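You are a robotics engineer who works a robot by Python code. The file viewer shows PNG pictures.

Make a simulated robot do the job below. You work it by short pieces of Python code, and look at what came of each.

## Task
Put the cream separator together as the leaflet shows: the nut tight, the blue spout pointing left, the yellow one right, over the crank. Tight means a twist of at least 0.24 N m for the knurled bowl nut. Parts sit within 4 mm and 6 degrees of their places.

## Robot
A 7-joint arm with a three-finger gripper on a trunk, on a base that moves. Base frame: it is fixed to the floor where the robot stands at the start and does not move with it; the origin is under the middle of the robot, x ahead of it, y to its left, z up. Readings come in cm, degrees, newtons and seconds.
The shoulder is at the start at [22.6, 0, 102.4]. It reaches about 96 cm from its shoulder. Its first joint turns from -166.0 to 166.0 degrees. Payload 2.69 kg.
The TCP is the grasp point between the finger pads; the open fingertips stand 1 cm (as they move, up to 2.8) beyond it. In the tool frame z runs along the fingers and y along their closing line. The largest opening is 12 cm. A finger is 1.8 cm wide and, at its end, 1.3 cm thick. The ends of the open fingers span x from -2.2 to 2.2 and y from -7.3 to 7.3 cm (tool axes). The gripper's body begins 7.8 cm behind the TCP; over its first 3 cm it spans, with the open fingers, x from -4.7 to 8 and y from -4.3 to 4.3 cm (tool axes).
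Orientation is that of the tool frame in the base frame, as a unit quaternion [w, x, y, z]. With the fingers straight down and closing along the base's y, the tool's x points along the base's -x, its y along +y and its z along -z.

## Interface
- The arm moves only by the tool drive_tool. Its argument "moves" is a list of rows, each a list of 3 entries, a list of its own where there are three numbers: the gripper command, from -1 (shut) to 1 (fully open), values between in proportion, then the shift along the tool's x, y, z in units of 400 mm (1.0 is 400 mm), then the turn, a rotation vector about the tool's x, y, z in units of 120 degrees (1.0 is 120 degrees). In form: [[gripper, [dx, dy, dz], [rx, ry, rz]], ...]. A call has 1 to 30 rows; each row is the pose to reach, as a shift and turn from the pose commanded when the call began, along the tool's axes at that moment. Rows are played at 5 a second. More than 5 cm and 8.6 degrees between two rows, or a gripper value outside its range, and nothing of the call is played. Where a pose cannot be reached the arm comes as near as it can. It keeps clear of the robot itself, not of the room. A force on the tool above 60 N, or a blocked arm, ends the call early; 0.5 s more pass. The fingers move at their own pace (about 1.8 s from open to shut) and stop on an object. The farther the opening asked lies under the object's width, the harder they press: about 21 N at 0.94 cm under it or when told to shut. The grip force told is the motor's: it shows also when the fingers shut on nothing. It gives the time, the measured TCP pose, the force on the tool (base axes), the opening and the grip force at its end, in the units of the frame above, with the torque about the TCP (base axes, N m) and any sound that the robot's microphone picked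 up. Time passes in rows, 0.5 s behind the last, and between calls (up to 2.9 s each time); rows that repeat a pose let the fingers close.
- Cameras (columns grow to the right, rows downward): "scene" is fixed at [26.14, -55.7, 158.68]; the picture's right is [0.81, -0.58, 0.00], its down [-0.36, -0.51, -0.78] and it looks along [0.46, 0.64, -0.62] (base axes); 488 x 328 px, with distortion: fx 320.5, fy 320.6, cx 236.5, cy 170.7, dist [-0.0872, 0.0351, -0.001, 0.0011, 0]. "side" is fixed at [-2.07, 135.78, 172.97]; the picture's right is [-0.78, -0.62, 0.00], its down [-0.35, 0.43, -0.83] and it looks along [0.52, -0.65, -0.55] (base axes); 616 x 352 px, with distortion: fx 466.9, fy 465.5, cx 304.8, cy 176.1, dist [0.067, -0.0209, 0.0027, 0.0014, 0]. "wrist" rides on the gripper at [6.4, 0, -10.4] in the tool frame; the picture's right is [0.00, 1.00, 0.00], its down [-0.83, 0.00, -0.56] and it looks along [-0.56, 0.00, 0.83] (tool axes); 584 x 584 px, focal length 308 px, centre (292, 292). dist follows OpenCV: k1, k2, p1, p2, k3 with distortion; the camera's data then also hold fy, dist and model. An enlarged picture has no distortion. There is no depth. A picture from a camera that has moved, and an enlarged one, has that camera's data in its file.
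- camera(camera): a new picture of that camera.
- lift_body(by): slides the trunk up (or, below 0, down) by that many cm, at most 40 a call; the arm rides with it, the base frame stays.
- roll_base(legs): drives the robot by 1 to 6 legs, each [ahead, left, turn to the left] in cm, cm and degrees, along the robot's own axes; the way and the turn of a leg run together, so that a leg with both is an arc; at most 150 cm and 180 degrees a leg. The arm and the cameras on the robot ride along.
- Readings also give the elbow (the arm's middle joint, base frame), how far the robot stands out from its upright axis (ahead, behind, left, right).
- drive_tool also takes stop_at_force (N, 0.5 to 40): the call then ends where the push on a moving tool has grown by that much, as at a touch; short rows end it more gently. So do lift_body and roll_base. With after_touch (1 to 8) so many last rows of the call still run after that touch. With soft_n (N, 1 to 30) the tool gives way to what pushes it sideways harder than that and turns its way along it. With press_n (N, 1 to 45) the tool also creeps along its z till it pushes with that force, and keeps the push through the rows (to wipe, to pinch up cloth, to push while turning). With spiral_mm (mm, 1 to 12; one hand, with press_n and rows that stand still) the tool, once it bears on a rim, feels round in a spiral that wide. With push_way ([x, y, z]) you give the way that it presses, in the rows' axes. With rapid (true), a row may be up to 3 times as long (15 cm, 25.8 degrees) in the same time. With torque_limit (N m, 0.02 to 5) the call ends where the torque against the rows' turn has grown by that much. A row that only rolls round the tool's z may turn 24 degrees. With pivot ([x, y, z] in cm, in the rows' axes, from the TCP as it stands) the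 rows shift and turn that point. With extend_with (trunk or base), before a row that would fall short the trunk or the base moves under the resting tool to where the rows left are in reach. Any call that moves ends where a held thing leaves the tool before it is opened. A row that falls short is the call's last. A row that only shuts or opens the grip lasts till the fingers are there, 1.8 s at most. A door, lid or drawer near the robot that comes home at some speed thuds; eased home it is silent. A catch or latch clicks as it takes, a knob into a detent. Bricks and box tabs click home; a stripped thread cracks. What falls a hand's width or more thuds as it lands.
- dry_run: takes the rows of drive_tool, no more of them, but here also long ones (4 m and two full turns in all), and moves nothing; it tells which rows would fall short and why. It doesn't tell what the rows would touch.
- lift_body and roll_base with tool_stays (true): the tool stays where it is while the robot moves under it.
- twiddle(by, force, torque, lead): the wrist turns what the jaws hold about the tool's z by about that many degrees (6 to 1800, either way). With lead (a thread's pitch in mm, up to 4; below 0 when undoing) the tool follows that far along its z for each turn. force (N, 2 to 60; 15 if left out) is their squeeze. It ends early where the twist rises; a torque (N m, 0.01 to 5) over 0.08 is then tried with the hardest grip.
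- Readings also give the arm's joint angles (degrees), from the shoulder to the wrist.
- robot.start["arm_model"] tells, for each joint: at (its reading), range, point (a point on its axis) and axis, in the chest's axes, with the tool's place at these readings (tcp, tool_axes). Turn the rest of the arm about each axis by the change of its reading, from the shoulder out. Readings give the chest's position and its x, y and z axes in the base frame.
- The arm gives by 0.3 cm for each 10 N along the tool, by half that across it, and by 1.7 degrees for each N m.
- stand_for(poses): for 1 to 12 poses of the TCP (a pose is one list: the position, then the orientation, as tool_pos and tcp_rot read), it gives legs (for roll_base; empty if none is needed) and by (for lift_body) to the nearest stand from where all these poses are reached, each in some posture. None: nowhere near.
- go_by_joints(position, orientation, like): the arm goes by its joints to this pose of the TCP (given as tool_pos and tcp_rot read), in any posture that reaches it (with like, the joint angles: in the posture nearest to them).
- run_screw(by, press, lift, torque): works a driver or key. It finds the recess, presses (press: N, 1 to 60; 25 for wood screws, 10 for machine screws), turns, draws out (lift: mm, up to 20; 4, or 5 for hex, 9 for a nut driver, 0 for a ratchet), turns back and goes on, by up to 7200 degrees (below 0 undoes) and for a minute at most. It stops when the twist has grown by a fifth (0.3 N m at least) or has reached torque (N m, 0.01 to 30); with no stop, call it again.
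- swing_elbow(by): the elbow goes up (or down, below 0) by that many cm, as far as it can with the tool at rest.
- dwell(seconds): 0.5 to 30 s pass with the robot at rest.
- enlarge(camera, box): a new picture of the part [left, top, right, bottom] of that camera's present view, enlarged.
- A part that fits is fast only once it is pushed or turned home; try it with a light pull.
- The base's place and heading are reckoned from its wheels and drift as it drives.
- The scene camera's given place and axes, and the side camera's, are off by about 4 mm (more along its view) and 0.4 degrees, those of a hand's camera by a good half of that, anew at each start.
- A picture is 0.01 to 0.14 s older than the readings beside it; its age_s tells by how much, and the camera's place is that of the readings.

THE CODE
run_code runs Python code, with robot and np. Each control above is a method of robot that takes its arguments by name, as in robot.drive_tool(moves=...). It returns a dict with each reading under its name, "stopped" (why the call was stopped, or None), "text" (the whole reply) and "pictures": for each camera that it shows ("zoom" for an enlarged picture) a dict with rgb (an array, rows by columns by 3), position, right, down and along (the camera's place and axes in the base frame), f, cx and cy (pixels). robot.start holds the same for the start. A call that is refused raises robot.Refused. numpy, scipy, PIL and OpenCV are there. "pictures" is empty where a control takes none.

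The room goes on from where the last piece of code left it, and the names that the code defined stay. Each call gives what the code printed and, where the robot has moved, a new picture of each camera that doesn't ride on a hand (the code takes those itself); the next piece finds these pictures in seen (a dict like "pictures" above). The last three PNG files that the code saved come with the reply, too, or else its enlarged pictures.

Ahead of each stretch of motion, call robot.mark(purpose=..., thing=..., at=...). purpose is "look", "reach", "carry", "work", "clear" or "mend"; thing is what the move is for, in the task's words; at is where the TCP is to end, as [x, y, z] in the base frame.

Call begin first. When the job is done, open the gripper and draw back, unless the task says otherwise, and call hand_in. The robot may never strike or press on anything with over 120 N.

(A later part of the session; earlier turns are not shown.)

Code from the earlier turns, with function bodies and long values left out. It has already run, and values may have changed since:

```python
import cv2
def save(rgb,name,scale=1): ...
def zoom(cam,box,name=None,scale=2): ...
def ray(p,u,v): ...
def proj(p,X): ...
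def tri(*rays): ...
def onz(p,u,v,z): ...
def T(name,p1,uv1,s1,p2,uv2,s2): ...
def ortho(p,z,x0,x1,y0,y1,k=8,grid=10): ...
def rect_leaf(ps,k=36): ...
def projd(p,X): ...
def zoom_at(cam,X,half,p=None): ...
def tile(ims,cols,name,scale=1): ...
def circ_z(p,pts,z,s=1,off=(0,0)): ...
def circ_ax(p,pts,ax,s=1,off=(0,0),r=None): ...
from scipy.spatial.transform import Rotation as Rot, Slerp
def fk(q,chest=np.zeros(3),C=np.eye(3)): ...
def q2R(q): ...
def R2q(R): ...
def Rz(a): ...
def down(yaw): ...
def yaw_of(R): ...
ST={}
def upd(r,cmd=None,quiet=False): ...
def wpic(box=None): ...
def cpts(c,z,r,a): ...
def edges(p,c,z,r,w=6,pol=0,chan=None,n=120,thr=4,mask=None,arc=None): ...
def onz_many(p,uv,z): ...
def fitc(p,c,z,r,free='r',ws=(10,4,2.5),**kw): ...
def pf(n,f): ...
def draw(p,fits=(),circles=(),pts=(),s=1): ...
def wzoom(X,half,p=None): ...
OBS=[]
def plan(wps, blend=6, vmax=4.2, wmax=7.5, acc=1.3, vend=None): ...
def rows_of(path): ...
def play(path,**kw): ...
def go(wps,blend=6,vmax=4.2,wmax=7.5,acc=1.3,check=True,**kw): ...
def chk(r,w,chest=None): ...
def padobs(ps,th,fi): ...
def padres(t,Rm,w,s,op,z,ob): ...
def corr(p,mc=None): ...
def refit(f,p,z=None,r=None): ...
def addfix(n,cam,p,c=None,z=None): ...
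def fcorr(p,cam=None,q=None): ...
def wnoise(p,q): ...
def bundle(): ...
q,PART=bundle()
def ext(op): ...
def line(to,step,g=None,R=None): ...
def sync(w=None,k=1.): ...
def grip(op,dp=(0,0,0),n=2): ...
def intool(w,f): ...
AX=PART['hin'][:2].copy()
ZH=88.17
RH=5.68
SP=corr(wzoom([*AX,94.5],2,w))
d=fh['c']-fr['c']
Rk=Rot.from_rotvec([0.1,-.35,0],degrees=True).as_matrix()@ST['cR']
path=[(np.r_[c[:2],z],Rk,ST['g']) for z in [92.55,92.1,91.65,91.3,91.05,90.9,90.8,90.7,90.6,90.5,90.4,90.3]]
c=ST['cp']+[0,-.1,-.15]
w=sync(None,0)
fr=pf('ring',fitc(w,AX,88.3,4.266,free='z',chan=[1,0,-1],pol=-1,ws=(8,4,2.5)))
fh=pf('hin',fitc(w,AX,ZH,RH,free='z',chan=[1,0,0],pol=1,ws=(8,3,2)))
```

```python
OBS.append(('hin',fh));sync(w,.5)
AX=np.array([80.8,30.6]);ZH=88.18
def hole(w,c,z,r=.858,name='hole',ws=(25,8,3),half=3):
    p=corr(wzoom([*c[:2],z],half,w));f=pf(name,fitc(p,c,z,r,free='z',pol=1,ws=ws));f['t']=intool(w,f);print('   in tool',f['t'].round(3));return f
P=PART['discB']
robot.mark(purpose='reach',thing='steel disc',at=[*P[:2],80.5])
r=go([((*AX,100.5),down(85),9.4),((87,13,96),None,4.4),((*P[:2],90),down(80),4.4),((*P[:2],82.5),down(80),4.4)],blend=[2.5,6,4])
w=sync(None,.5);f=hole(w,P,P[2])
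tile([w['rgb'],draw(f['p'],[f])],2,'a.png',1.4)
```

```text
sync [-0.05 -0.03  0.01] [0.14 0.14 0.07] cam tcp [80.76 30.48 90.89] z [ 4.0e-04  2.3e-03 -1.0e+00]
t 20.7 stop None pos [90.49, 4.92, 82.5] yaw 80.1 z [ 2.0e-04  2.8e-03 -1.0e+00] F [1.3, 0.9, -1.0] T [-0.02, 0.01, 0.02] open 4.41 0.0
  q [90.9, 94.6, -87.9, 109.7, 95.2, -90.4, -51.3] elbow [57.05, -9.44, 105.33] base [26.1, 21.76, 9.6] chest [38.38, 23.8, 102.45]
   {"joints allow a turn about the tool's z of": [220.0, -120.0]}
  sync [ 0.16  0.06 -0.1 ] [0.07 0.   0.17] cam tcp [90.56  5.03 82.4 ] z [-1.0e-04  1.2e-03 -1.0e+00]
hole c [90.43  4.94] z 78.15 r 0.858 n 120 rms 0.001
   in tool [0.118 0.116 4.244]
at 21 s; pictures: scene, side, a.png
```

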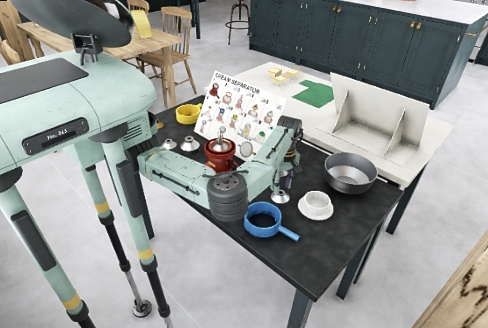

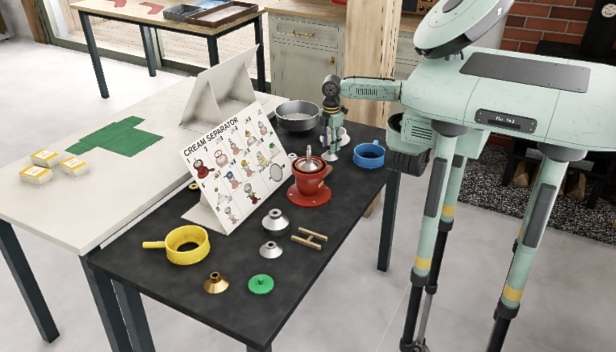

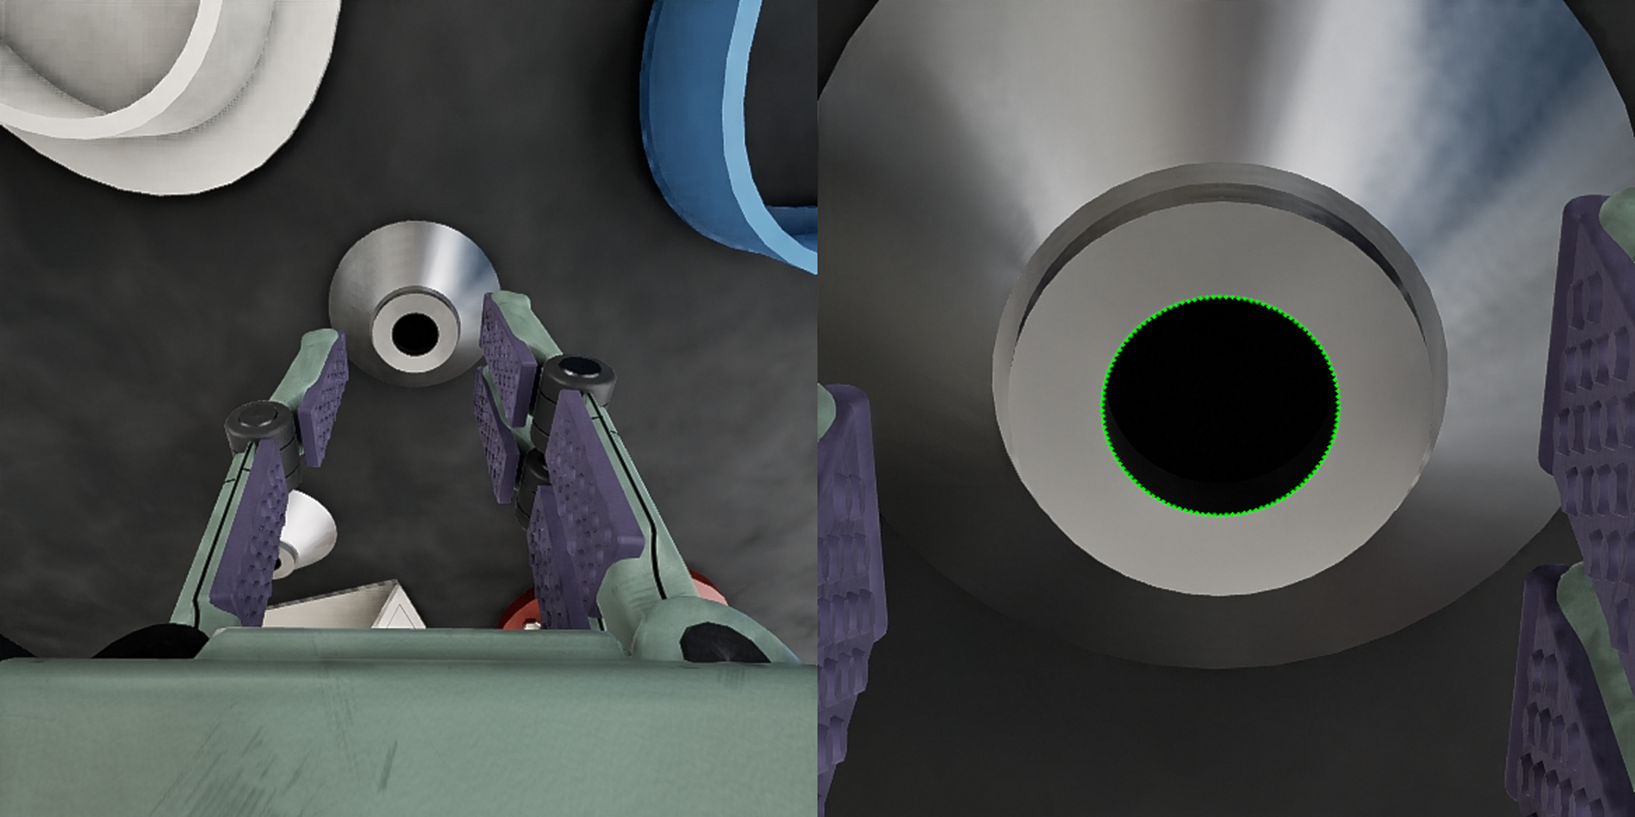

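```python
p=f['p'];OBS.append(('discB',f))
f2=pf('hub',fitc(p,f['c'],f['z'],1.55,pol=-1,ws=(5,3)))
print('shoulder',circ_ax(p,[(1220,162),(992,378),(1448,378),(1060,228),(1380,226)],f['c'],1.4,(817.6,0)))
print('hub base',circ_ax(p,[(1220,184)],f['c'],1.4,(817.6,0),r=f2['r']))
for (u,v),x,y in [((866,387),.89,-2.2),((887,640),-.89,-2.2),((1565,199),2.19,2.2),((1538,466),.41,2.2),((1524,569),-.41,2.2),((1505,792),-2.19,2.2)]:
    o,d=ray(p,(u-817.6)/1.4,v/1.4);o=w['cR'].T@(o-w['cp']);d=w['cR'].T@d;print((o+d*(x-o[0])/d[0]).round(2))
f3=pf('skirt',fitc(w,f['c'],75.95,3.5,pol=-1,ws=(3,2),arc=(180,340)))
```

```text
hub c [90.43  4.94] z 78.15 r 1.546 n 99 rms 0.005
shoulder [77.78  1.69]
hub base [77.78  2.  ]
[ 0.89 -2.22  2.84]
[-0.89 -2.19  2.62]
[2.19 2.21 2.77]
[0.41 2.2  2.71]
[-0.41  2.19  2.81]
[-2.19  2.2   2.71]
skirt c [90.43  4.95] z 75.95 r 3.494 n 115 rms 0.008
at 21 s; pictures: none, as the robot has not moved
```

```python
def settle_and_grip(t,want,op,n=2,R=None):
    tgt=ST['cp']+ST['cR']@(np.array(t)-want);R=ST['cR'] if R is None else R
    path=plan([(tgt,R)],vmax=2,acc=.7);path+=[path[-1]]+[(tgt,R,op)]*n
    return play(path)
r=settle_and_grip(f['t'],[0,0,2.44],2.0)
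w=sync(None,0);f=hole(w,w['cp'],w['cp'][2]-2.44)
tile([draw(f['p'],[f]),zoom_at('scene',[*P[:2],80],4)['rgb'],zoom_at('side',[*P[:2],80],4)['rgb']],3,'a.png',1)
```

```text
t 22.5 stop None pos [90.3, 4.76, 80.78] yaw 80.1 z [-0.0026  0.0031 -1.    ] F [0.1, 0.1, 1.3] T [0.03, 0.03, 0.03] open 2.99 19.4
  q [91.3, 93.2, -89.4, 110.0, 93.4, -89.5, -51.4] elbow [57.22, -9.44, 104.51] base [26.1, 21.76, 9.6] chest [38.37, 23.8, 102.45]
   {'mean force': [0.11, 0.13, 0.83], "joints allow a turn about the tool's z of": [220.0, -120.0]}
  sync [ 0.1  -0.15  0.13] [0.11 0.09 0.03] cam tcp [90.45  4.76 80.77] z [-0.0016  0.0025 -1.    ]
hole c [90.42  4.84] z 78.25 r 0.858 n 120 rms 0.001
   in tool [-0.072  0.033  2.529]
at 23 s; pictures: scene, side, a.png
```

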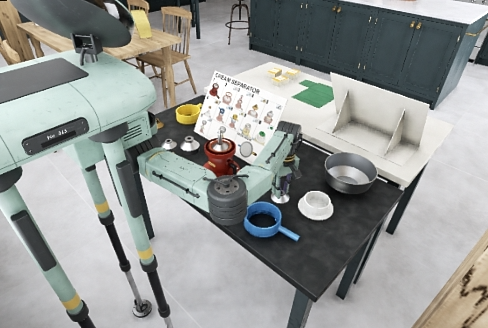

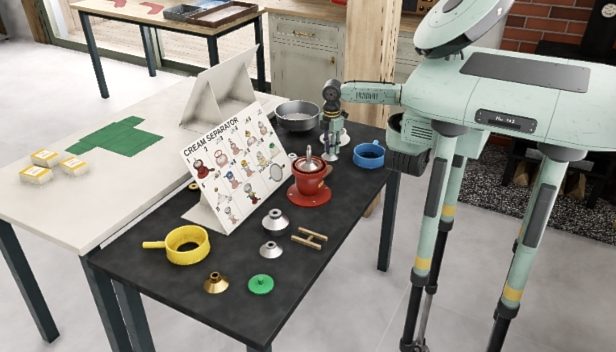

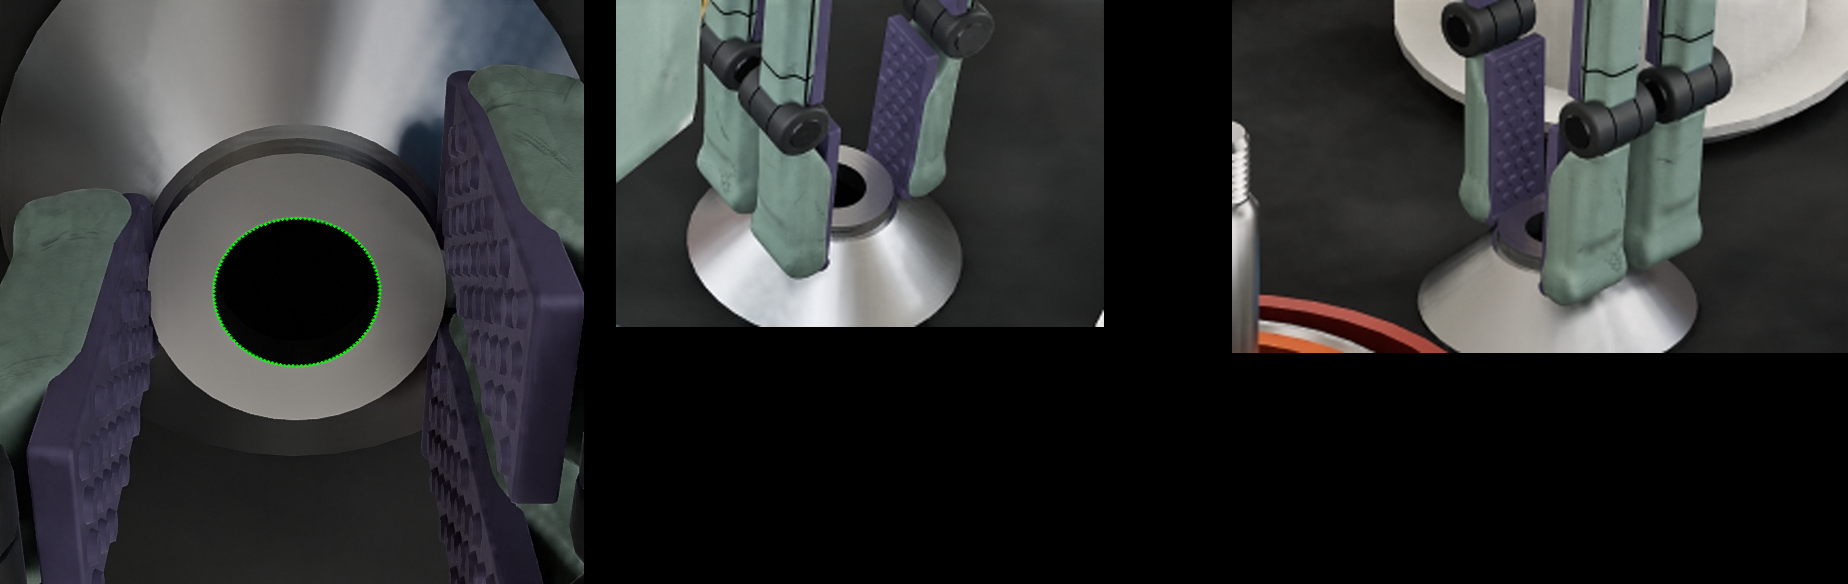

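```python
def polymask(p,polys):
    m=np.zeros(p['rgb'].shape[:2],np.uint8)
    for X in polys: cv2.fillConvexPoly(m,cv2.convexHull(np.clip(proj(p,X),-5000,5000).astype(np.int32)),1)
    return m
def handmask(p,extra=()):
    op=p['open']/2;e=ext(p['open']);polys=[]
    def box(xs,ys,zs): return np.array([[x,y,z] for x in xs for y in ys for z in zs])
    for xs,sg in (((-1.3,1.3),-1),((-2.6,2.6),1)):
        polys.append(box(xs,(sg*(op-.05),sg*(op+1.7)),(e+.1,e-5.5)))
        polys.append(np.r_[box(xs,(sg*(op-.2),sg*(op+2)),(e-4,e-5.5)),box(xs,(sg*1.2,sg*3.5),(-7.,))])
    m=polymask(p,[p['cp']+X@p['cR'].T for X in polys]+list(extra))
    v=int(p['cy']+(446-292)/308.4*p['f'])
    if v<m.shape[0]: m[max(v,0):]=1
    return m.astype(bool)
A36=np.linspace(0,2*np.pi,36)
def housing(w,extra=()):
    p=corr(wzoom([*AX,ZH],7.5,w));f=pf('housing',fitc(p,AX,ZH,RH,free='z',chan=[1,-.5,-.5],pol=1,ws=(14,5,3),thr=2,mask=handmask(p,extra),n=240));return f
robot.mark(purpose='carry',thing='steel disc',at=[*AX,92.8])
c=ST['cp']
r=go([((c[0],c[1],92),down(80)),((85,19,102.3),None),((*AX,102.6),down(85)),((*AX,99.6),down(85))],blend=[6,5,1.2])
w=sync(None,.5);f=hole(w,w['cp'],w['cp'][2]-2.53)
fs=pf('skirt',fitc(w,f['c'],f['z']-2.2,3.494,free='z',ws=(4,2),mask=handmask(w),arc=(170,360)))
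fh=housing(w,[cpts(f['c'],f['z']-2.15,3.6,A36)]);print(fh['c']-f['c'],f['z']-fh['z'])
tile([draw(w,[fs]),draw(fh['p'],[fh]),zoom_at('side',[*AX,96],6)['rgb']],3,'a.png',1)
```

```text
t 25.6 stop None pos [80.84, 30.59, 99.53] yaw 85.1 z [-2.0e-04 -5.7e-03 -1.0e+00] F [-0.1, 0.1, -1.1] T [0.01, 0.0, -0.01] open 2.99 19.6
  q [72.5, 113.0, -64.5, 125.9, 123.5, -95.5, -14.8] elbow [65.93, -1.71, 117.96] base [26.1, 21.76, 9.6] chest [38.38, 23.8, 102.47]
   {"joints allow a turn about the tool's z of": [10.0, -160.0]}
  sync [ 0.   -0.05 -0.08] [-0.35  0.17  0.07] cam tcp [80.8  30.55 99.52] z [-0.003  -0.0062 -1.    ]
hole c [80.77 30.61] z 96.99 r 0.858 n 81 rms 0.003
   in tool [-0.074  0.032  2.53 ]
skirt c [80.78 30.59] z 94.86 r 3.494 n 75 rms 0.017
housing c [80.8  30.46] z 88.26 r 5.680 n 137 rms 0.006
[ 0.02581563 -0.1475168 ] 8.733632955617978
at 26 s; pictures: scene, side, a.png
```

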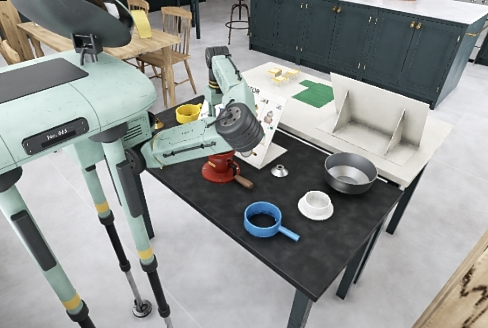

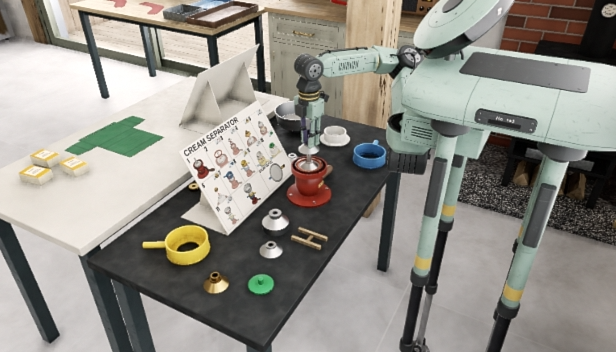

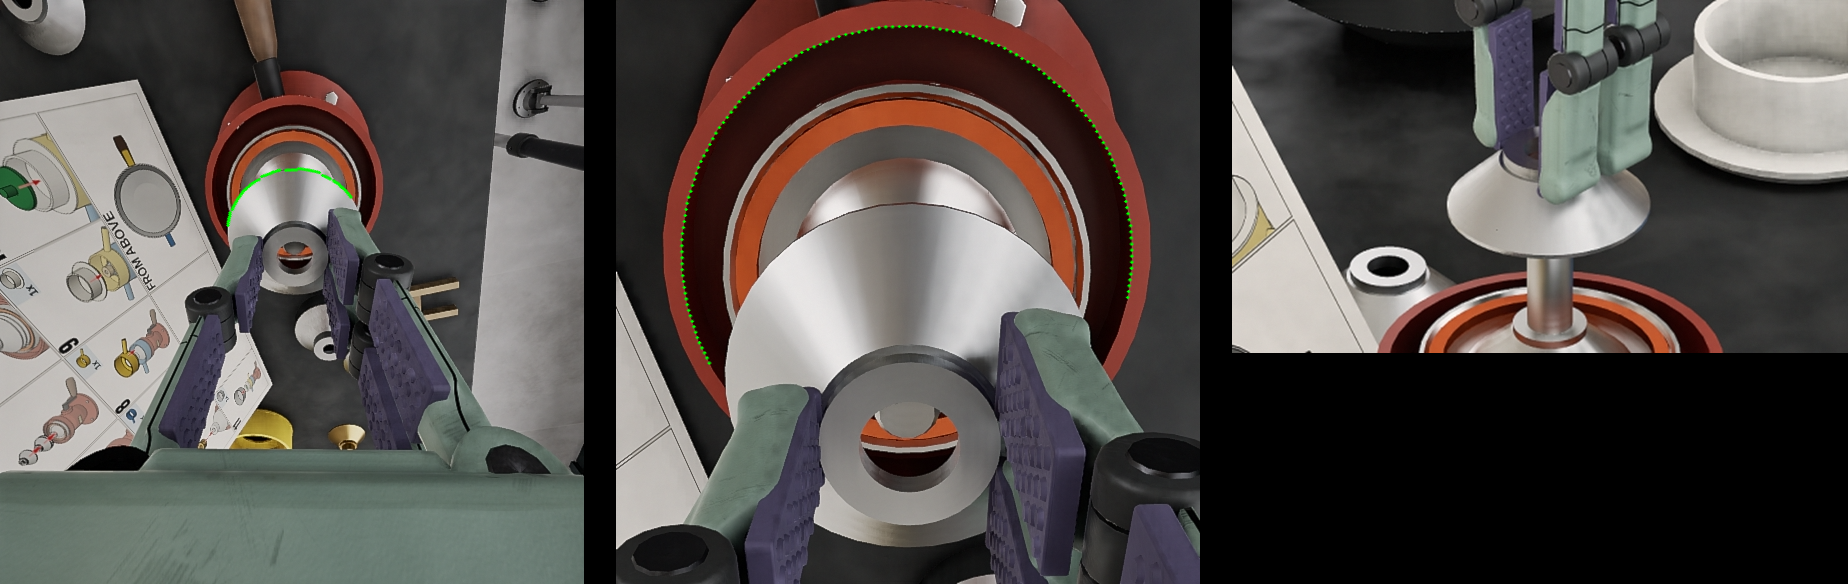

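```python
def lower(d,depth,over=.4,force=4,step=.5,slow=.5,R=None,first=.3):
    c=ST['cp'].copy();c[:2]+=d;R=ST['cR'] if R is None else R
    n=max(1,int(np.ceil((depth-slow-first)/step)))
    zs=list(np.linspace(first,depth-slow,n+1))+[depth-slow*.55]+list(np.arange(depth-slow*.25,depth+over,.1))
    return play([(c-[0,0,z],R,ST['g']) for z in zs],stop_at_force=force)
OBS.append(('hin',fh))
r=lower(fh['c']-f['c'],6.68,R=down(85))
w=sync(None,0);f=hole(w,w['cp'],w['cp'][2]-2.53,ws=(8,3));fh=housing(w,[cpts(f['c'],f['z']-2.15,3.6,A36)]);print(fh['c']-w['cp'][:2],w['cp'][2]-2.53-fh['z'])
tile([draw(fh['p'],[fh]),zoom_at('side',[*AX,91],5)['rgb']],2,'a.png',1.4)
```

```text
t 29.5 stop stopped in row 17: the force on the tool changed by as much as was asked; the commanded pose now lies on the row's line, as far along as the tool got pos [80.74, 30.49, 93.08] yaw 85.1 z [ 0.0029  0.0027 -1.    ] F [0.6, 0.3, 0.0] T [-0.02, -0.01, 0.03] open 2.99 19.0
  q [72.7, 109.2, -72.2, 131.6, 115.8, -89.6, -13.2] elbow [66.78, -2.77, 114.95] base [26.1, 21.76, 9.6] chest [38.38, 23.8, 102.49]
   {"joints allow a turn about the tool's z of": [40.0, -160.0], 'stopped in row 17': "the force on the tool changed by as much as was asked; the commanded pose now lies on the row's line, as far along as the tool got"}
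  sync [ 0.24 -0.03 -0.05] [0.01 0.04 0.03] cam tcp [80.98 30.46 93.03] z [ 0.0023  0.0028 -1.    ]
hole c [80.97 30.61] z 90.36 r 0.858 n 54 rms 0.008
   in tool [-0.136  0.023  2.67 ]
housing c [80.89 30.58] z 88.14 r 5.680 n 145 rms 0.006
[-0.08921145  0.11540568] 2.358373820686438
at 30 s; pictures: scene, side, a.png
```

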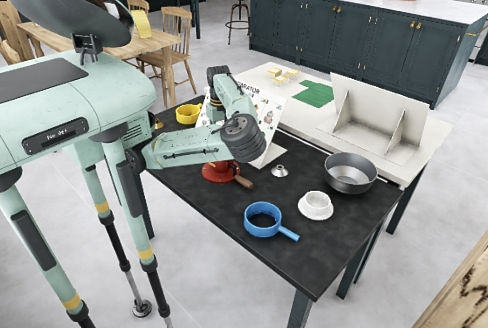

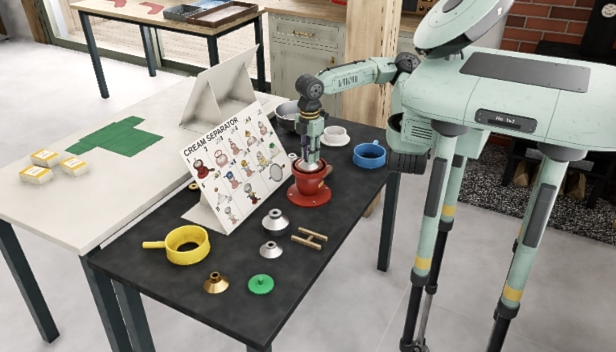

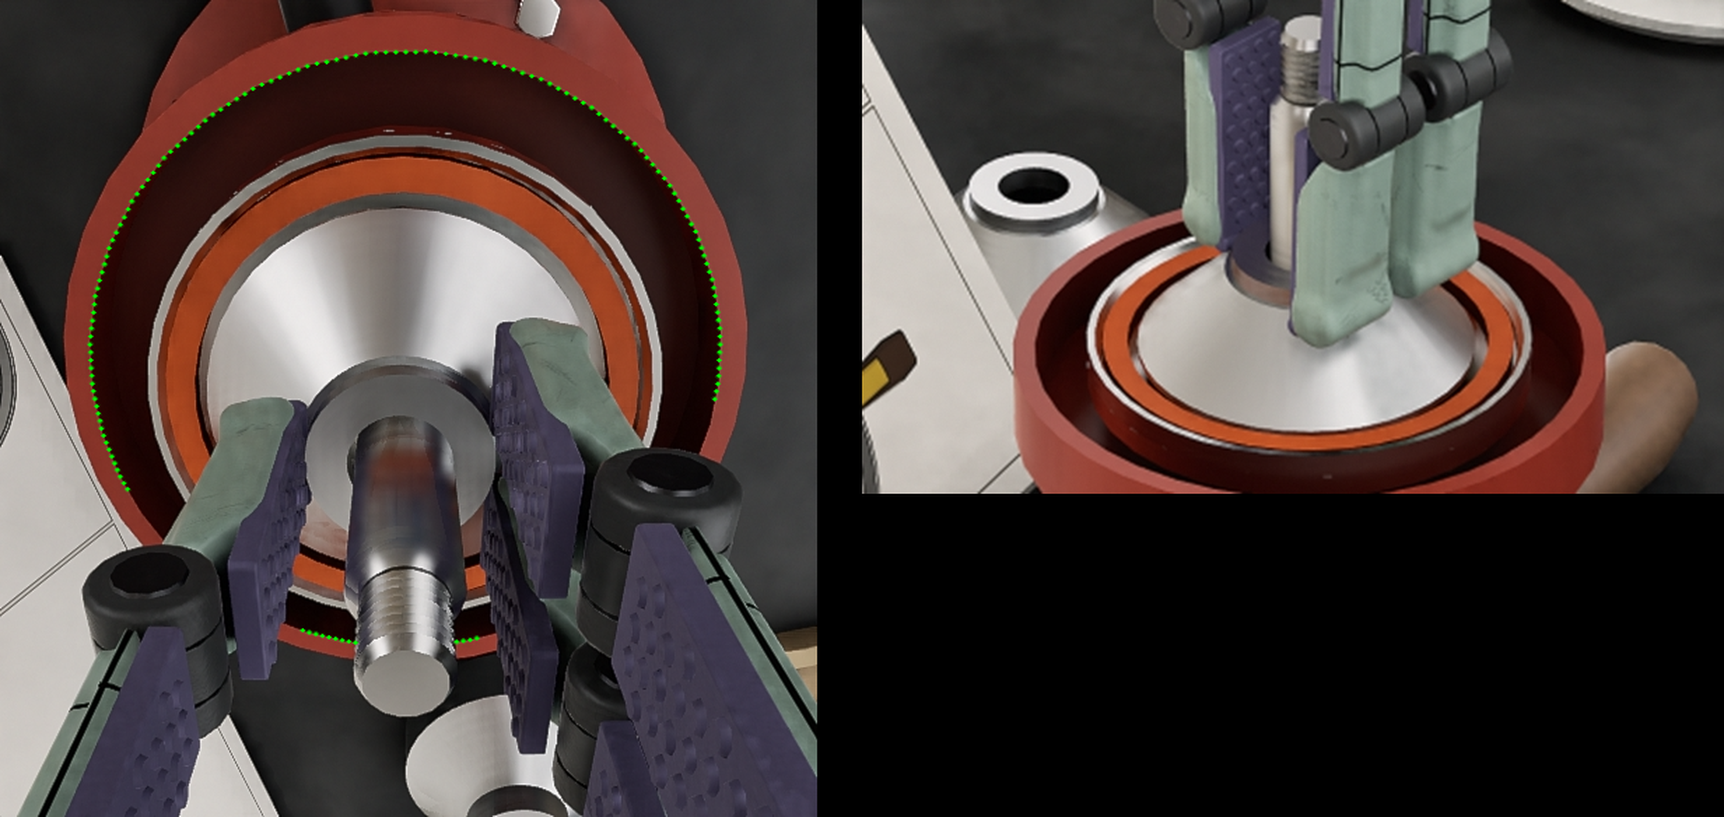

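```python
def release_go(op,wps,n=2,**kw):
    p0=[(ST['cp'],ST['cR'],op)]*n;ST['g']=op;path=plan(wps,**kw)
    t=robot.dry_run(moves=rows_of(path[::-1][::-(-len(path)//30)][::-1]))['text']
    if 'every row is in reach' not in t: print(t);raise RuntimeError('reach')
    return play(p0+path)
sync(w,.5)
robot.mark(purpose='clear',thing='steel disc',at=list(ST['p']))
r=grip(4.4,n=1)
w=sync(None,0);fh=housing(w);p=corr(wzoom([*AX,90.2],3,w));f=pf('hub',fitc(p,fh['c'],fh['z']+2.1,1.546,free='z',ws=(10,4,3),mask=handmask(p)));print(f['z']-fh['z']);im0=draw(p,[f])
P=PART['discC']
robot.mark(purpose='reach',thing='steel disc',at=[*P[:2],80.6])
c=ST['cp']
r=go([((c[0],c[1],101),down(85),4.4),((*P[:2],97),down(97),4.4),((*P[:2],82.5),down(97),4.4)],blend=[2.2,6])
w=sync(None,.5);f=hole(w,P,78.15)
tile([im0,w['rgb'],draw(f['p'],[f]),zoom_at('side',[*AX,91],5)['rgb']],2,'a.png',1.2)
```

```text
sync [ 0.24 -0.03 -0.05] [0.01 0.04 0.03] cam tcp [80.98 30.46 93.03] z [ 0.0023  0.0028 -1.    ]
t 30.3 stop None pos [80.73, 30.49, 93.07] yaw 85.1 z [ 0.0029  0.0027 -1.    ] F [0.7, 0.0, 0.1] T [-0.02, 0.02, -0.02] open 4.42 0.2
  q [72.7, 109.1, -72.2, 131.6, 115.8, -89.6, -13.2] elbow [66.78, -2.77, 114.95] base [26.1, 21.76, 9.6] chest [38.38, 23.8, 102.49]
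   {'mean force': [-0.03, -0.14, 0.14], "joints allow a turn about the tool's z of": [40.0, -160.0]}
  sync [ 0.12 -0.01 -0.03] [0.01 0.03 0.02] cam tcp [80.98 30.46 93.03] z [ 0.0022  0.0029 -1.    ]
housing c [80.89 30.58] z 88.14 r 5.680 n 145 rms 0.006
hub c [80.86 30.4 ] z 90.54 r 1.546 n 38 rms 0.014
2.3967542066471026
t 33.3 stop None pos [100.25, 16.47, 82.47] yaw 96.6 z [-8.5e-03 -5.0e-04 -1.0e+00] F [-0.5, 0.0, 1.2] T [0.02, 0.0, 0.0] open 4.42 0.0
  q [68.2, 94.0, -88.2, 96.7, 94.3, -91.7, -58.2] elbow [70.07, -3.11, 105.07] base [26.1, 21.76, 9.6] chest [38.38, 23.8, 102.46]
   {"joints allow a turn about the tool's z of": [240.0, -110.0]}
  sync [-0.26 -0.    0.01] [-0.02  0.4  -0.21] cam tcp [100.16  16.53  82.51] z [-6.9e-03 -3.0e-04 -1.0e+00]
hole c [100.26  16.52] z 78.22 r 0.858 n 120 rms 0.001
   in tool [ 0.023 -0.131  4.294]
at 33 s; pictures: scene, side, a.png
```

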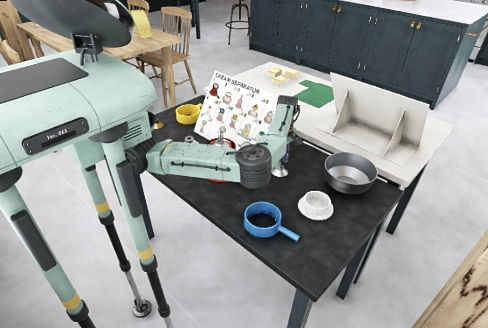

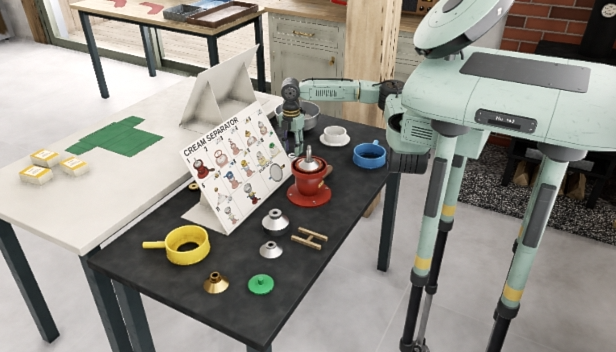

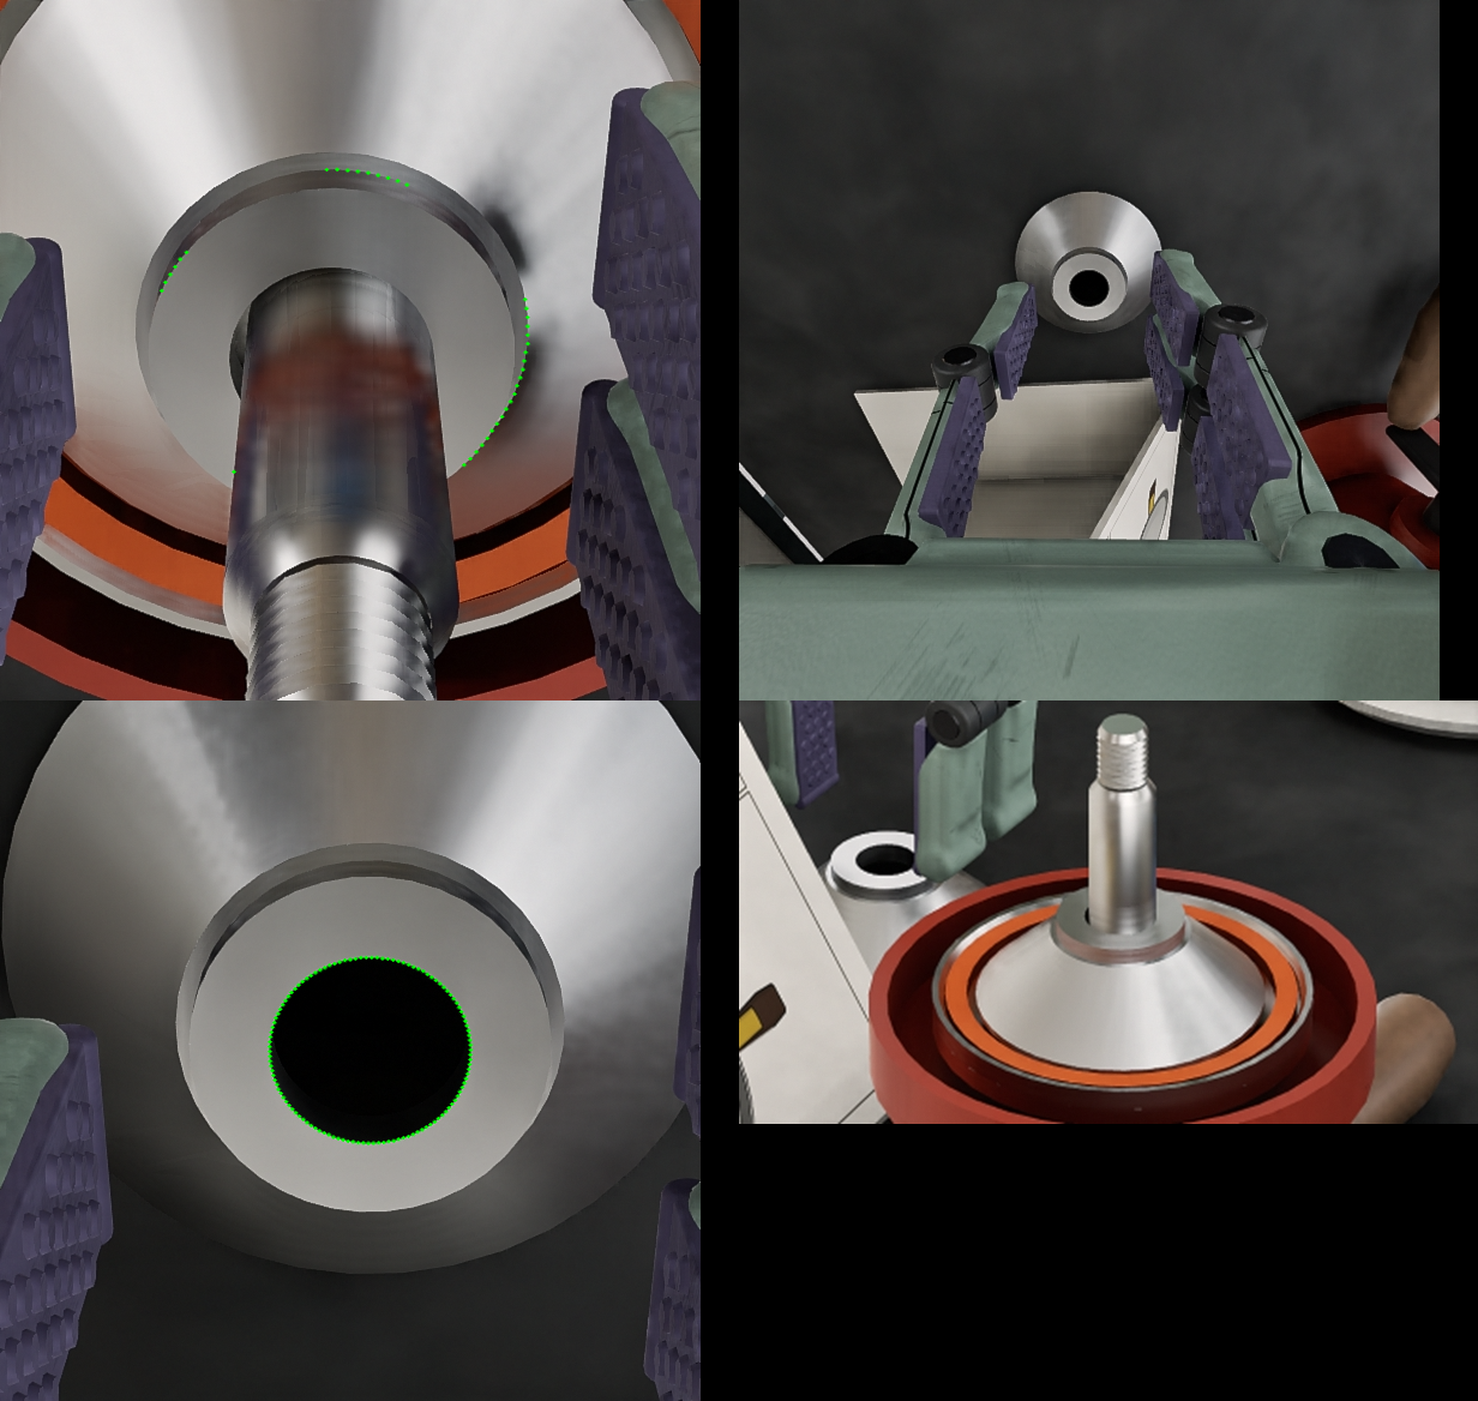

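```python
print('disc1 shoulder',circ_ax(p,[(332,152),(135,330),(528,330),(190,208),(470,208)],fh['c']+[.07,0],1.2)-[fh['z'],0])
OBS.append(('discC',f))
r=settle_and_grip(f['t'],[-.03,0,2.40],2.0,R=down(97))
w=sync(None,0);f=hole(w,w['cp'],w['cp'][2]-2.44)
assert 2.85<r['opening']<3.2 and f['t'][2]<2.62
robot.mark(purpose='carry',thing='steel disc',at=[*AX,93.4])
c=ST['cp'];off=down(85)@[f['t'][0],f['t'][1],0];A=AX-off[:2]
r=go([((c[0],c[1],90),down(97)),((93,19.5,101.5),None),((*A,102.6),down(85)),((*A,99.6),down(85))],blend=[5,5,1.2])
def hover_check(tz,skirt=2.15,rr=3.6):
    w=sync(None,.5);f=hole(w,w['cp']+w['cR']@[tz[0],tz[1],0],w['cp'][2]-tz[2],ws=(8,3))
    fh=housing(w,[cpts(f['c'],f['z']-skirt,rr,A36)]);print('offset',(fh['c']-f['c']).round(2),'height',f['z']-fh['z'])
    tile([draw(f['p'],[f]),draw(fh['p'],[fh]),zoom_at('side',[*AX,95],7)['rgb']],3,'a.png',1)
    return w,f,fh
w,f,fh=hover_check(f['t'])
```

```text
disc1 shoulder [1.91025027 1.7       ]
t 35.1 stop None pos [100.54, 16.51, 80.77] yaw 97.1 z [ 0. -0. -1.] F [0.8, 0.1, 2.4] T [0.03, 0.09, 0.0] open 2.99 18.1
  q [68.2, 92.3, -89.3, 96.8, 92.4, -90.4, -58.6] elbow [69.96, -3.3, 103.9] base [26.1, 21.76, 9.6] chest [38.37, 23.8, 102.47]
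   {'mean force': [0.3, -0.06, 1.22], "joints allow a turn about the tool's z of": [230.0, -110.0]}
  sync [ 0.12 -0.03  0.09] [-0.03 -0.    0.23] cam tcp [100.54  16.46  80.7 ] z [ 1.e-04 -5.e-04 -1.e+00]
hole c [100.48  16.48] z 78.17 r 0.858 n 120 rms 0.002
   in tool [-0.02   0.061  2.528]
t 38.1 stop None pos [80.77, 30.53, 99.64] yaw 85.2 z [ 2.8e-03 -1.0e-04 -1.0e+00] F [0.2, -1.4, -0.5] T [-0.01, -0.02, 0.01] open 2.99 18.5
  q [71.2, 110.0, -63.2, 126.0, 121.9, -98.1, -13.4] elbow [67.05, -2.03, 116.28] base [26.1, 21.76, 9.6] chest [38.38, 23.8, 102.52]
   {"joints allow a turn about the tool's z of": [30.0, -160.0]}
  sync [ 0.1  -0.05  0.02] [ 0.01 -0.07  0.33] cam tcp [80.96 30.53 99.62] z [ 1.2e-03  1.0e-04 -1.0e+00]
hole c [80.9  30.55] z 97.12 r 0.858 n 80 rms 0.004
   in tool [-0.015  0.06   2.507]
housing c [80.89 30.54] z 88.26 r 5.680 n 138 rms 0.006
offset [-0.01 -0.01] height 8.858127893814853
at 38 s; pictures: scene, side, a.png
```

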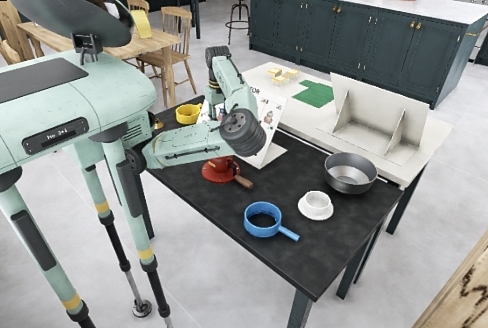

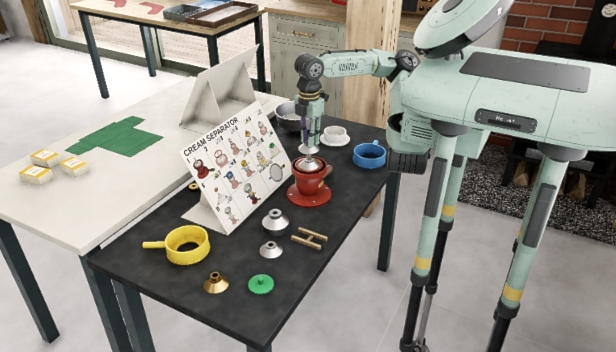

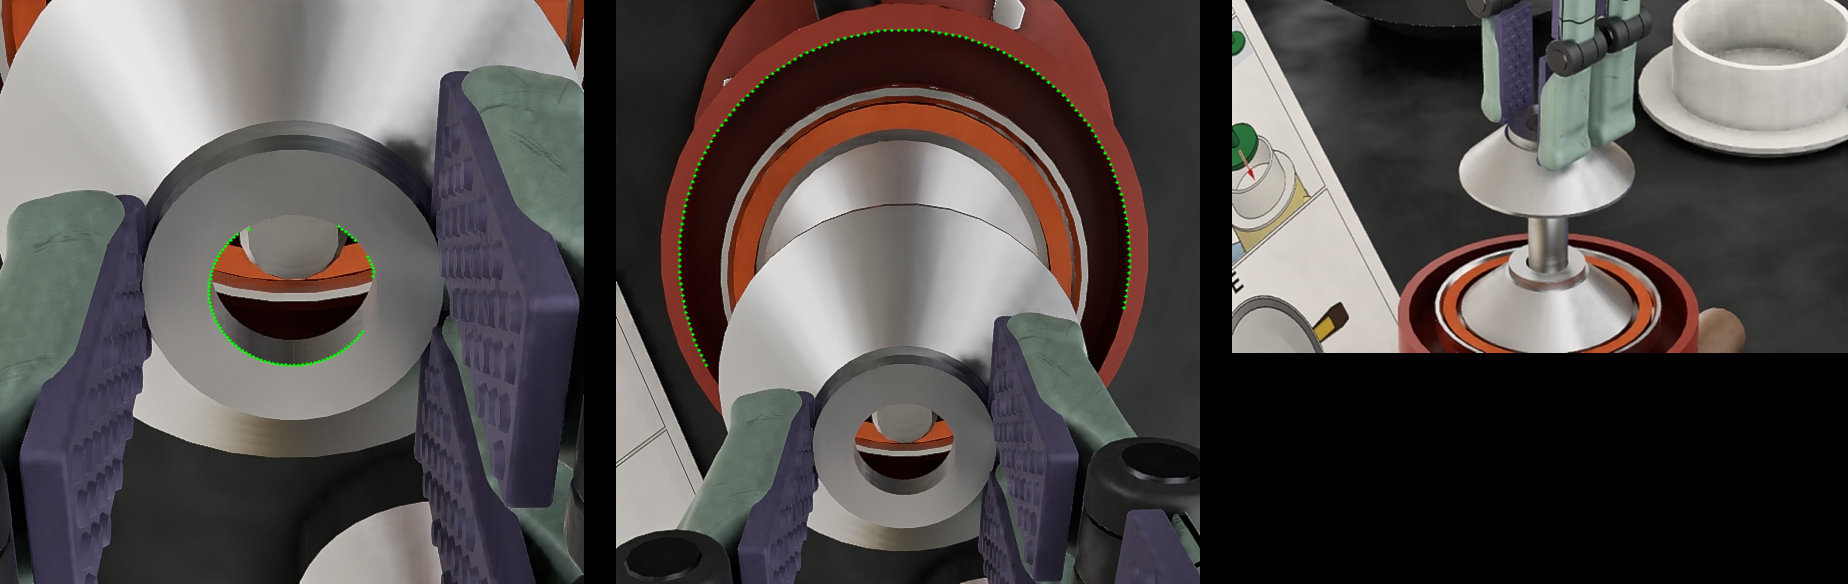

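```python
def seat_check(tz,skirt=2.15,rr=3.6):
    w=sync(None,.5);fh=housing(w,[cpts(w['cp'],w['cp'][2]-tz[2]-skirt,rr,A36)]);h=w['cp'][2]-tz[2]-fh['z'];print('top above housing',h);return w,fh,h
tz=f['t'];OBS.append(('hin',fh))
r=lower(fh['c']-f['c'],6.05,R=down(85))
w,fh,h=seat_check(tz);im0=fh['p']['rgb']
assert h<3.2
robot.mark(purpose='clear',thing='steel disc',at=list(ST['p']))
r=grip(4.4,n=1)
P=np.array([72.0,60.3,78.15])
robot.mark(purpose='reach',thing='steel disc',at=[*P[:2],80.6])
c=ST['cp']
r=go([((c[0],c[1],101),down(85),4.4),((*P[:2],96),down(105),4.4),((*P[:2],83),down(105),4.4)],blend=[2.2,6])
w=sync(None,.5);f=hole(w,P,78.15)
tile([im0,w['rgb'],draw(f['p'],[f]),zoom_at('scene',[*AX,96],10)['rgb']],2,'a.png',1.2)
```

```text
t 41.7 stop stopped in row 16: the force on the tool changed by as much as was asked; the commanded pose now lies on the row's line, as far along as the tool got pos [80.84, 30.58, 93.77] yaw 84.8 z [ 0.  0. -1.] F [0.0, 0.1, 0.4] T [0.01, -0.01, -0.01] open 2.99 18.3
  q [71.3, 106.4, -70.1, 131.0, 115.2, -93.5, -11.5] elbow [67.41, -2.95, 113.91] base [26.1, 21.76, 9.6] chest [38.37, 23.8, 102.46]
   {"joints allow a turn about the tool's z of": [60.0, -160.0], 'stopped in row 16': "the force on the tool changed by as much as was asked; the commanded pose now lies on the row's line, as far along as the tool got"}
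  sync [0.   0.06 0.12] [ 0.02 -0.09  0.01] cam tcp [80.84 30.64 93.89] z [ 1.6e-03  3.0e-04 -1.0e+00]
housing c [80.75 30.69] z 88.31 r 5.680 n 147 rms 0.006
top above housing 3.0795248685222134
t 42.5 stop None pos [80.84, 30.58, 93.76] yaw 84.8 z [ 0.  0. -1.] F [0.0, 0.5, -0.3] T [-0.01, 0.01, -0.02] open 4.41 0.0
  q [71.3, 106.4, -70.1, 131.0, 115.2, -93.5, -11.5] elbow [67.41, -2.95, 113.91] base [26.1, 21.76, 9.6] chest [38.38, 23.8, 102.46]
   {'mean force': [0.02, -0.16, 0.16], "joints allow a turn about the tool's z of": [60.0, -160.0]}
t 45.9 stop None pos [71.93, 60.18, 83.01] yaw 105.0 z [-0.0048  0.0037 -1.    ] F [0.4, 0.0, -0.2] T [-0.01, -0.01, 0.01] open 4.41 0.1
  q [14.9, 101.5, -90.2, 119.8, 100.0, -84.0, 9.4] elbow [83.78, 26.07, 109.45] base [26.1, 21.76, 9.6] chest [38.28, 23.79, 102.45]
   {"joints allow a turn about the tool's z of": [170.0, -180.0]}
  sync [ 0.1  -0.07 -0.1 ] [ 0.14  0.03 -0.03] cam tcp [72.1  60.23 82.9 ] z [-6.0e-04  2.4e-03 -1.0e+00]
hole c [72.03 60.25] z 78.09 r 0.858 n 120 rms 0.001
   in tool [-0.021  0.057  4.804]
at 46 s; pictures: scene, side, a.png
```

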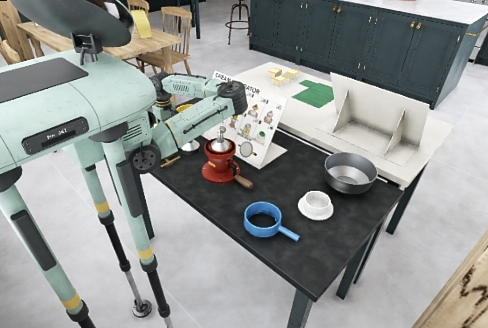

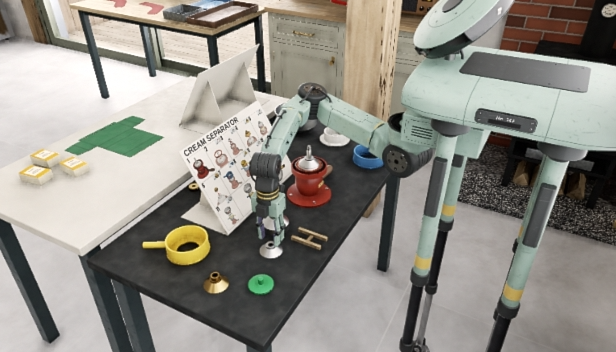

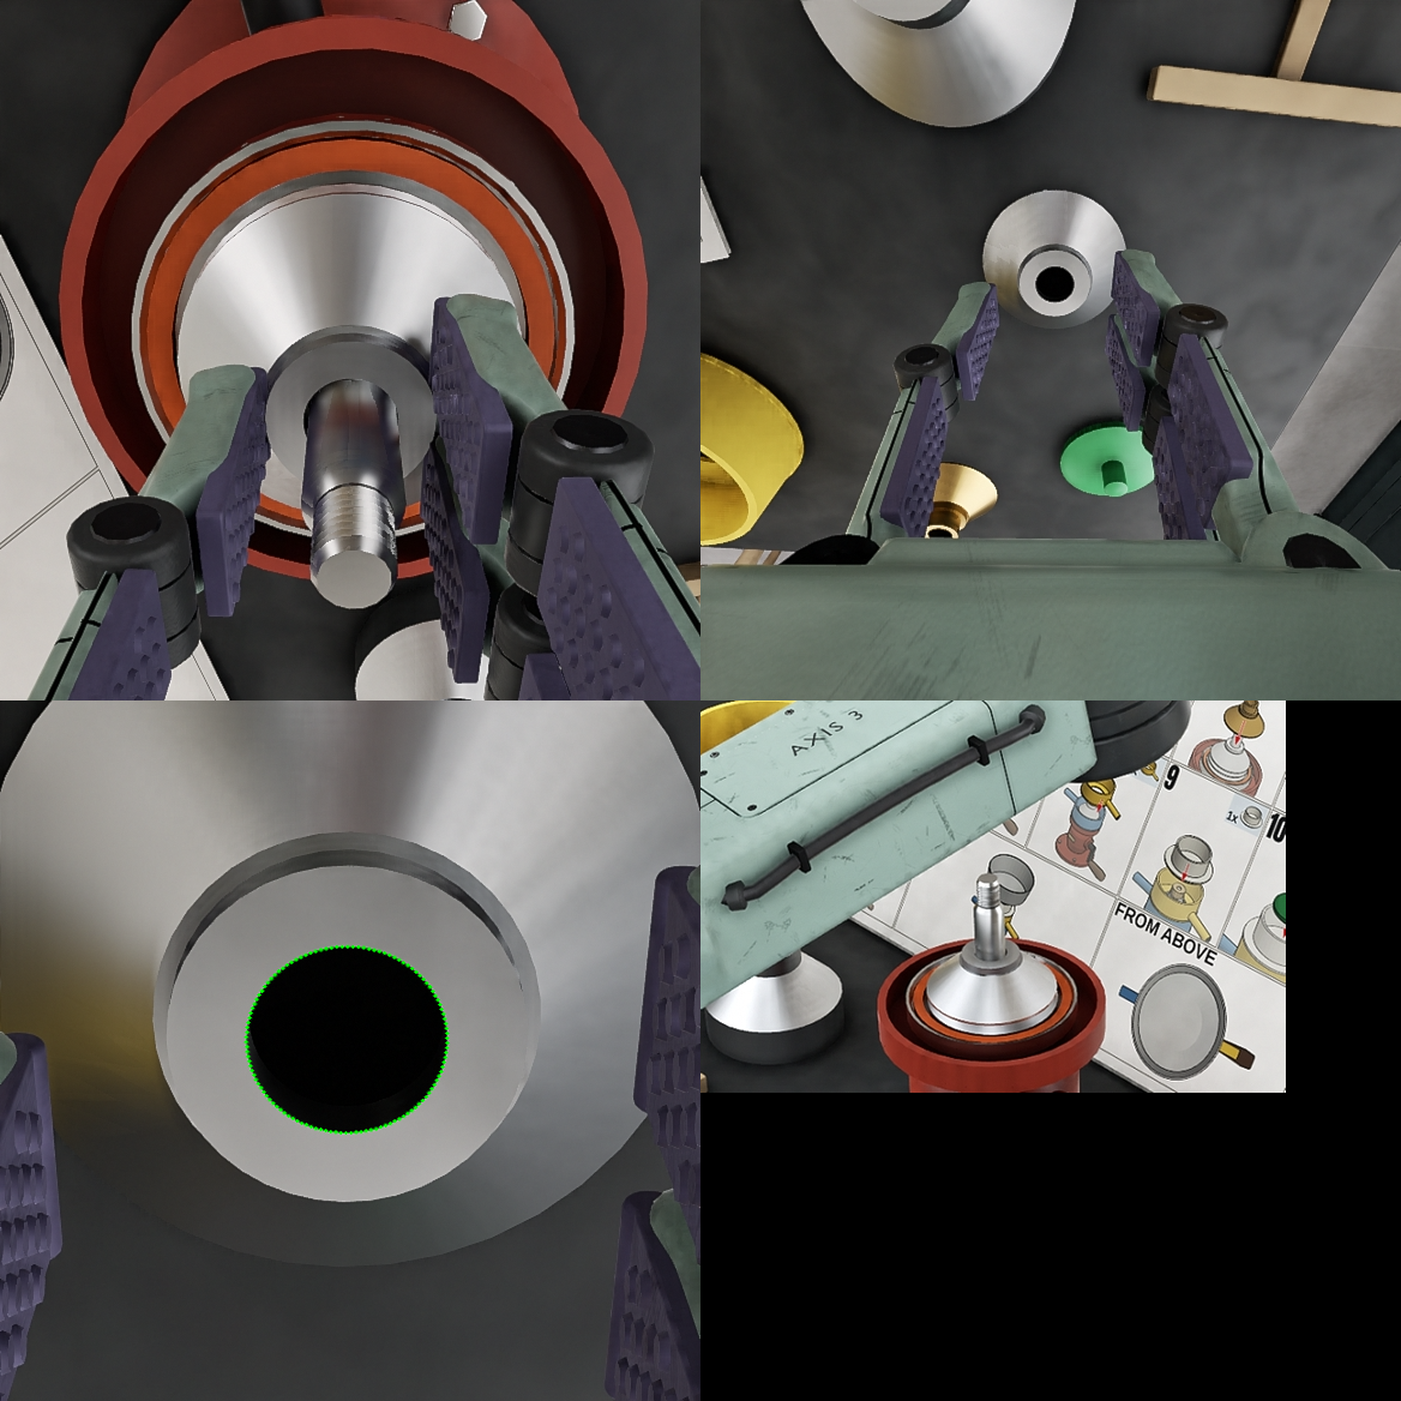

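```python
OBS.append(('discA',f))
r=settle_and_grip(f['t'],[-.03,0,2.42],2.0,R=down(105))
w=sync(None,0);f=hole(w,w['cp'],w['cp'][2]-2.5)
assert 2.85<r['opening']<3.2 and f['t'][2]<2.62
robot.mark(purpose='carry',thing='steel disc',at=[*AX,94.2])
c=ST['cp'];off=down(90)@[f['t'][0],f['t'][1],0];A=AX-off[:2]
r=go([((c[0],c[1],93),down(105)),((77.3,42.5,102.5),None),((*A,102.6),down(90)),((*A,99.6),down(90))],blend=[6,5,1.2])
w,f,fh=hover_check(f['t'])
```

```text
t 48.0 stop None pos [71.82, 60.15, 80.67] yaw 104.9 z [ 0.0024  0.0032 -1.    ] F [0.1, 0.2, 4.8] T [0.0, -0.02, -0.01] open 2.96 18.7
  q [14.5, 100.4, -93.1, 120.3, 97.4, -81.9, 10.0] elbow [84.09, 26.23, 108.6] base [26.1, 21.76, 9.6] chest [38.26, 23.78, 102.44]
   {'mean force': [-0.12, -0.07, 1.88], "joints allow a turn about the tool's z of": [170.0, -180.0]}
  sync [-0.13 -0.07  0.  ] [ 0.25 -0.04 -0.  ] cam tcp [71.87 60.18 80.56] z [ 7.0e-04  4.4e-03 -1.0e+00]
hole c [71.86 60.21] z 78.03 r 0.858 n 120 rms 0.002
   in tool [-2.000e-02 -1.000e-03  2.532e+00]
t 51.3 stop None pos [80.63, 30.58, 99.49] yaw 90.2 z [ 0.     -0.0028 -1.    ] F [0.1, -0.7, -0.8] T [0.03, -0.02, -0.02] open 2.96 19.2
  q [68.5, 105.1, -61.2, 126.1, 119.8, -102.9, -15.3] elbow [68.75, -1.96, 113.32] base [26.1, 21.76, 9.6] chest [38.28, 23.79, 102.47]
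   {"joints allow a turn about the tool's z of": [50.0, -160.0]}
  sync [-0.02 -0.08 -0.06] [-0.13  0.12  0.17] cam tcp [80.78 30.5  99.54] z [-0.002  -0.0022 -1.    ]
hole c [80.78 30.51] z 97.02 r 0.858 n 87 rms 0.003
   in tool [-1.400e-02 -1.000e-03  2.516e+00]
housing c [80.8  30.52] z 88.13 r 5.680 n 136 rms 0.006
offset [0.02 0.01] height 8.892050987707336
at 51 s; pictures: scene, side, a.png
```

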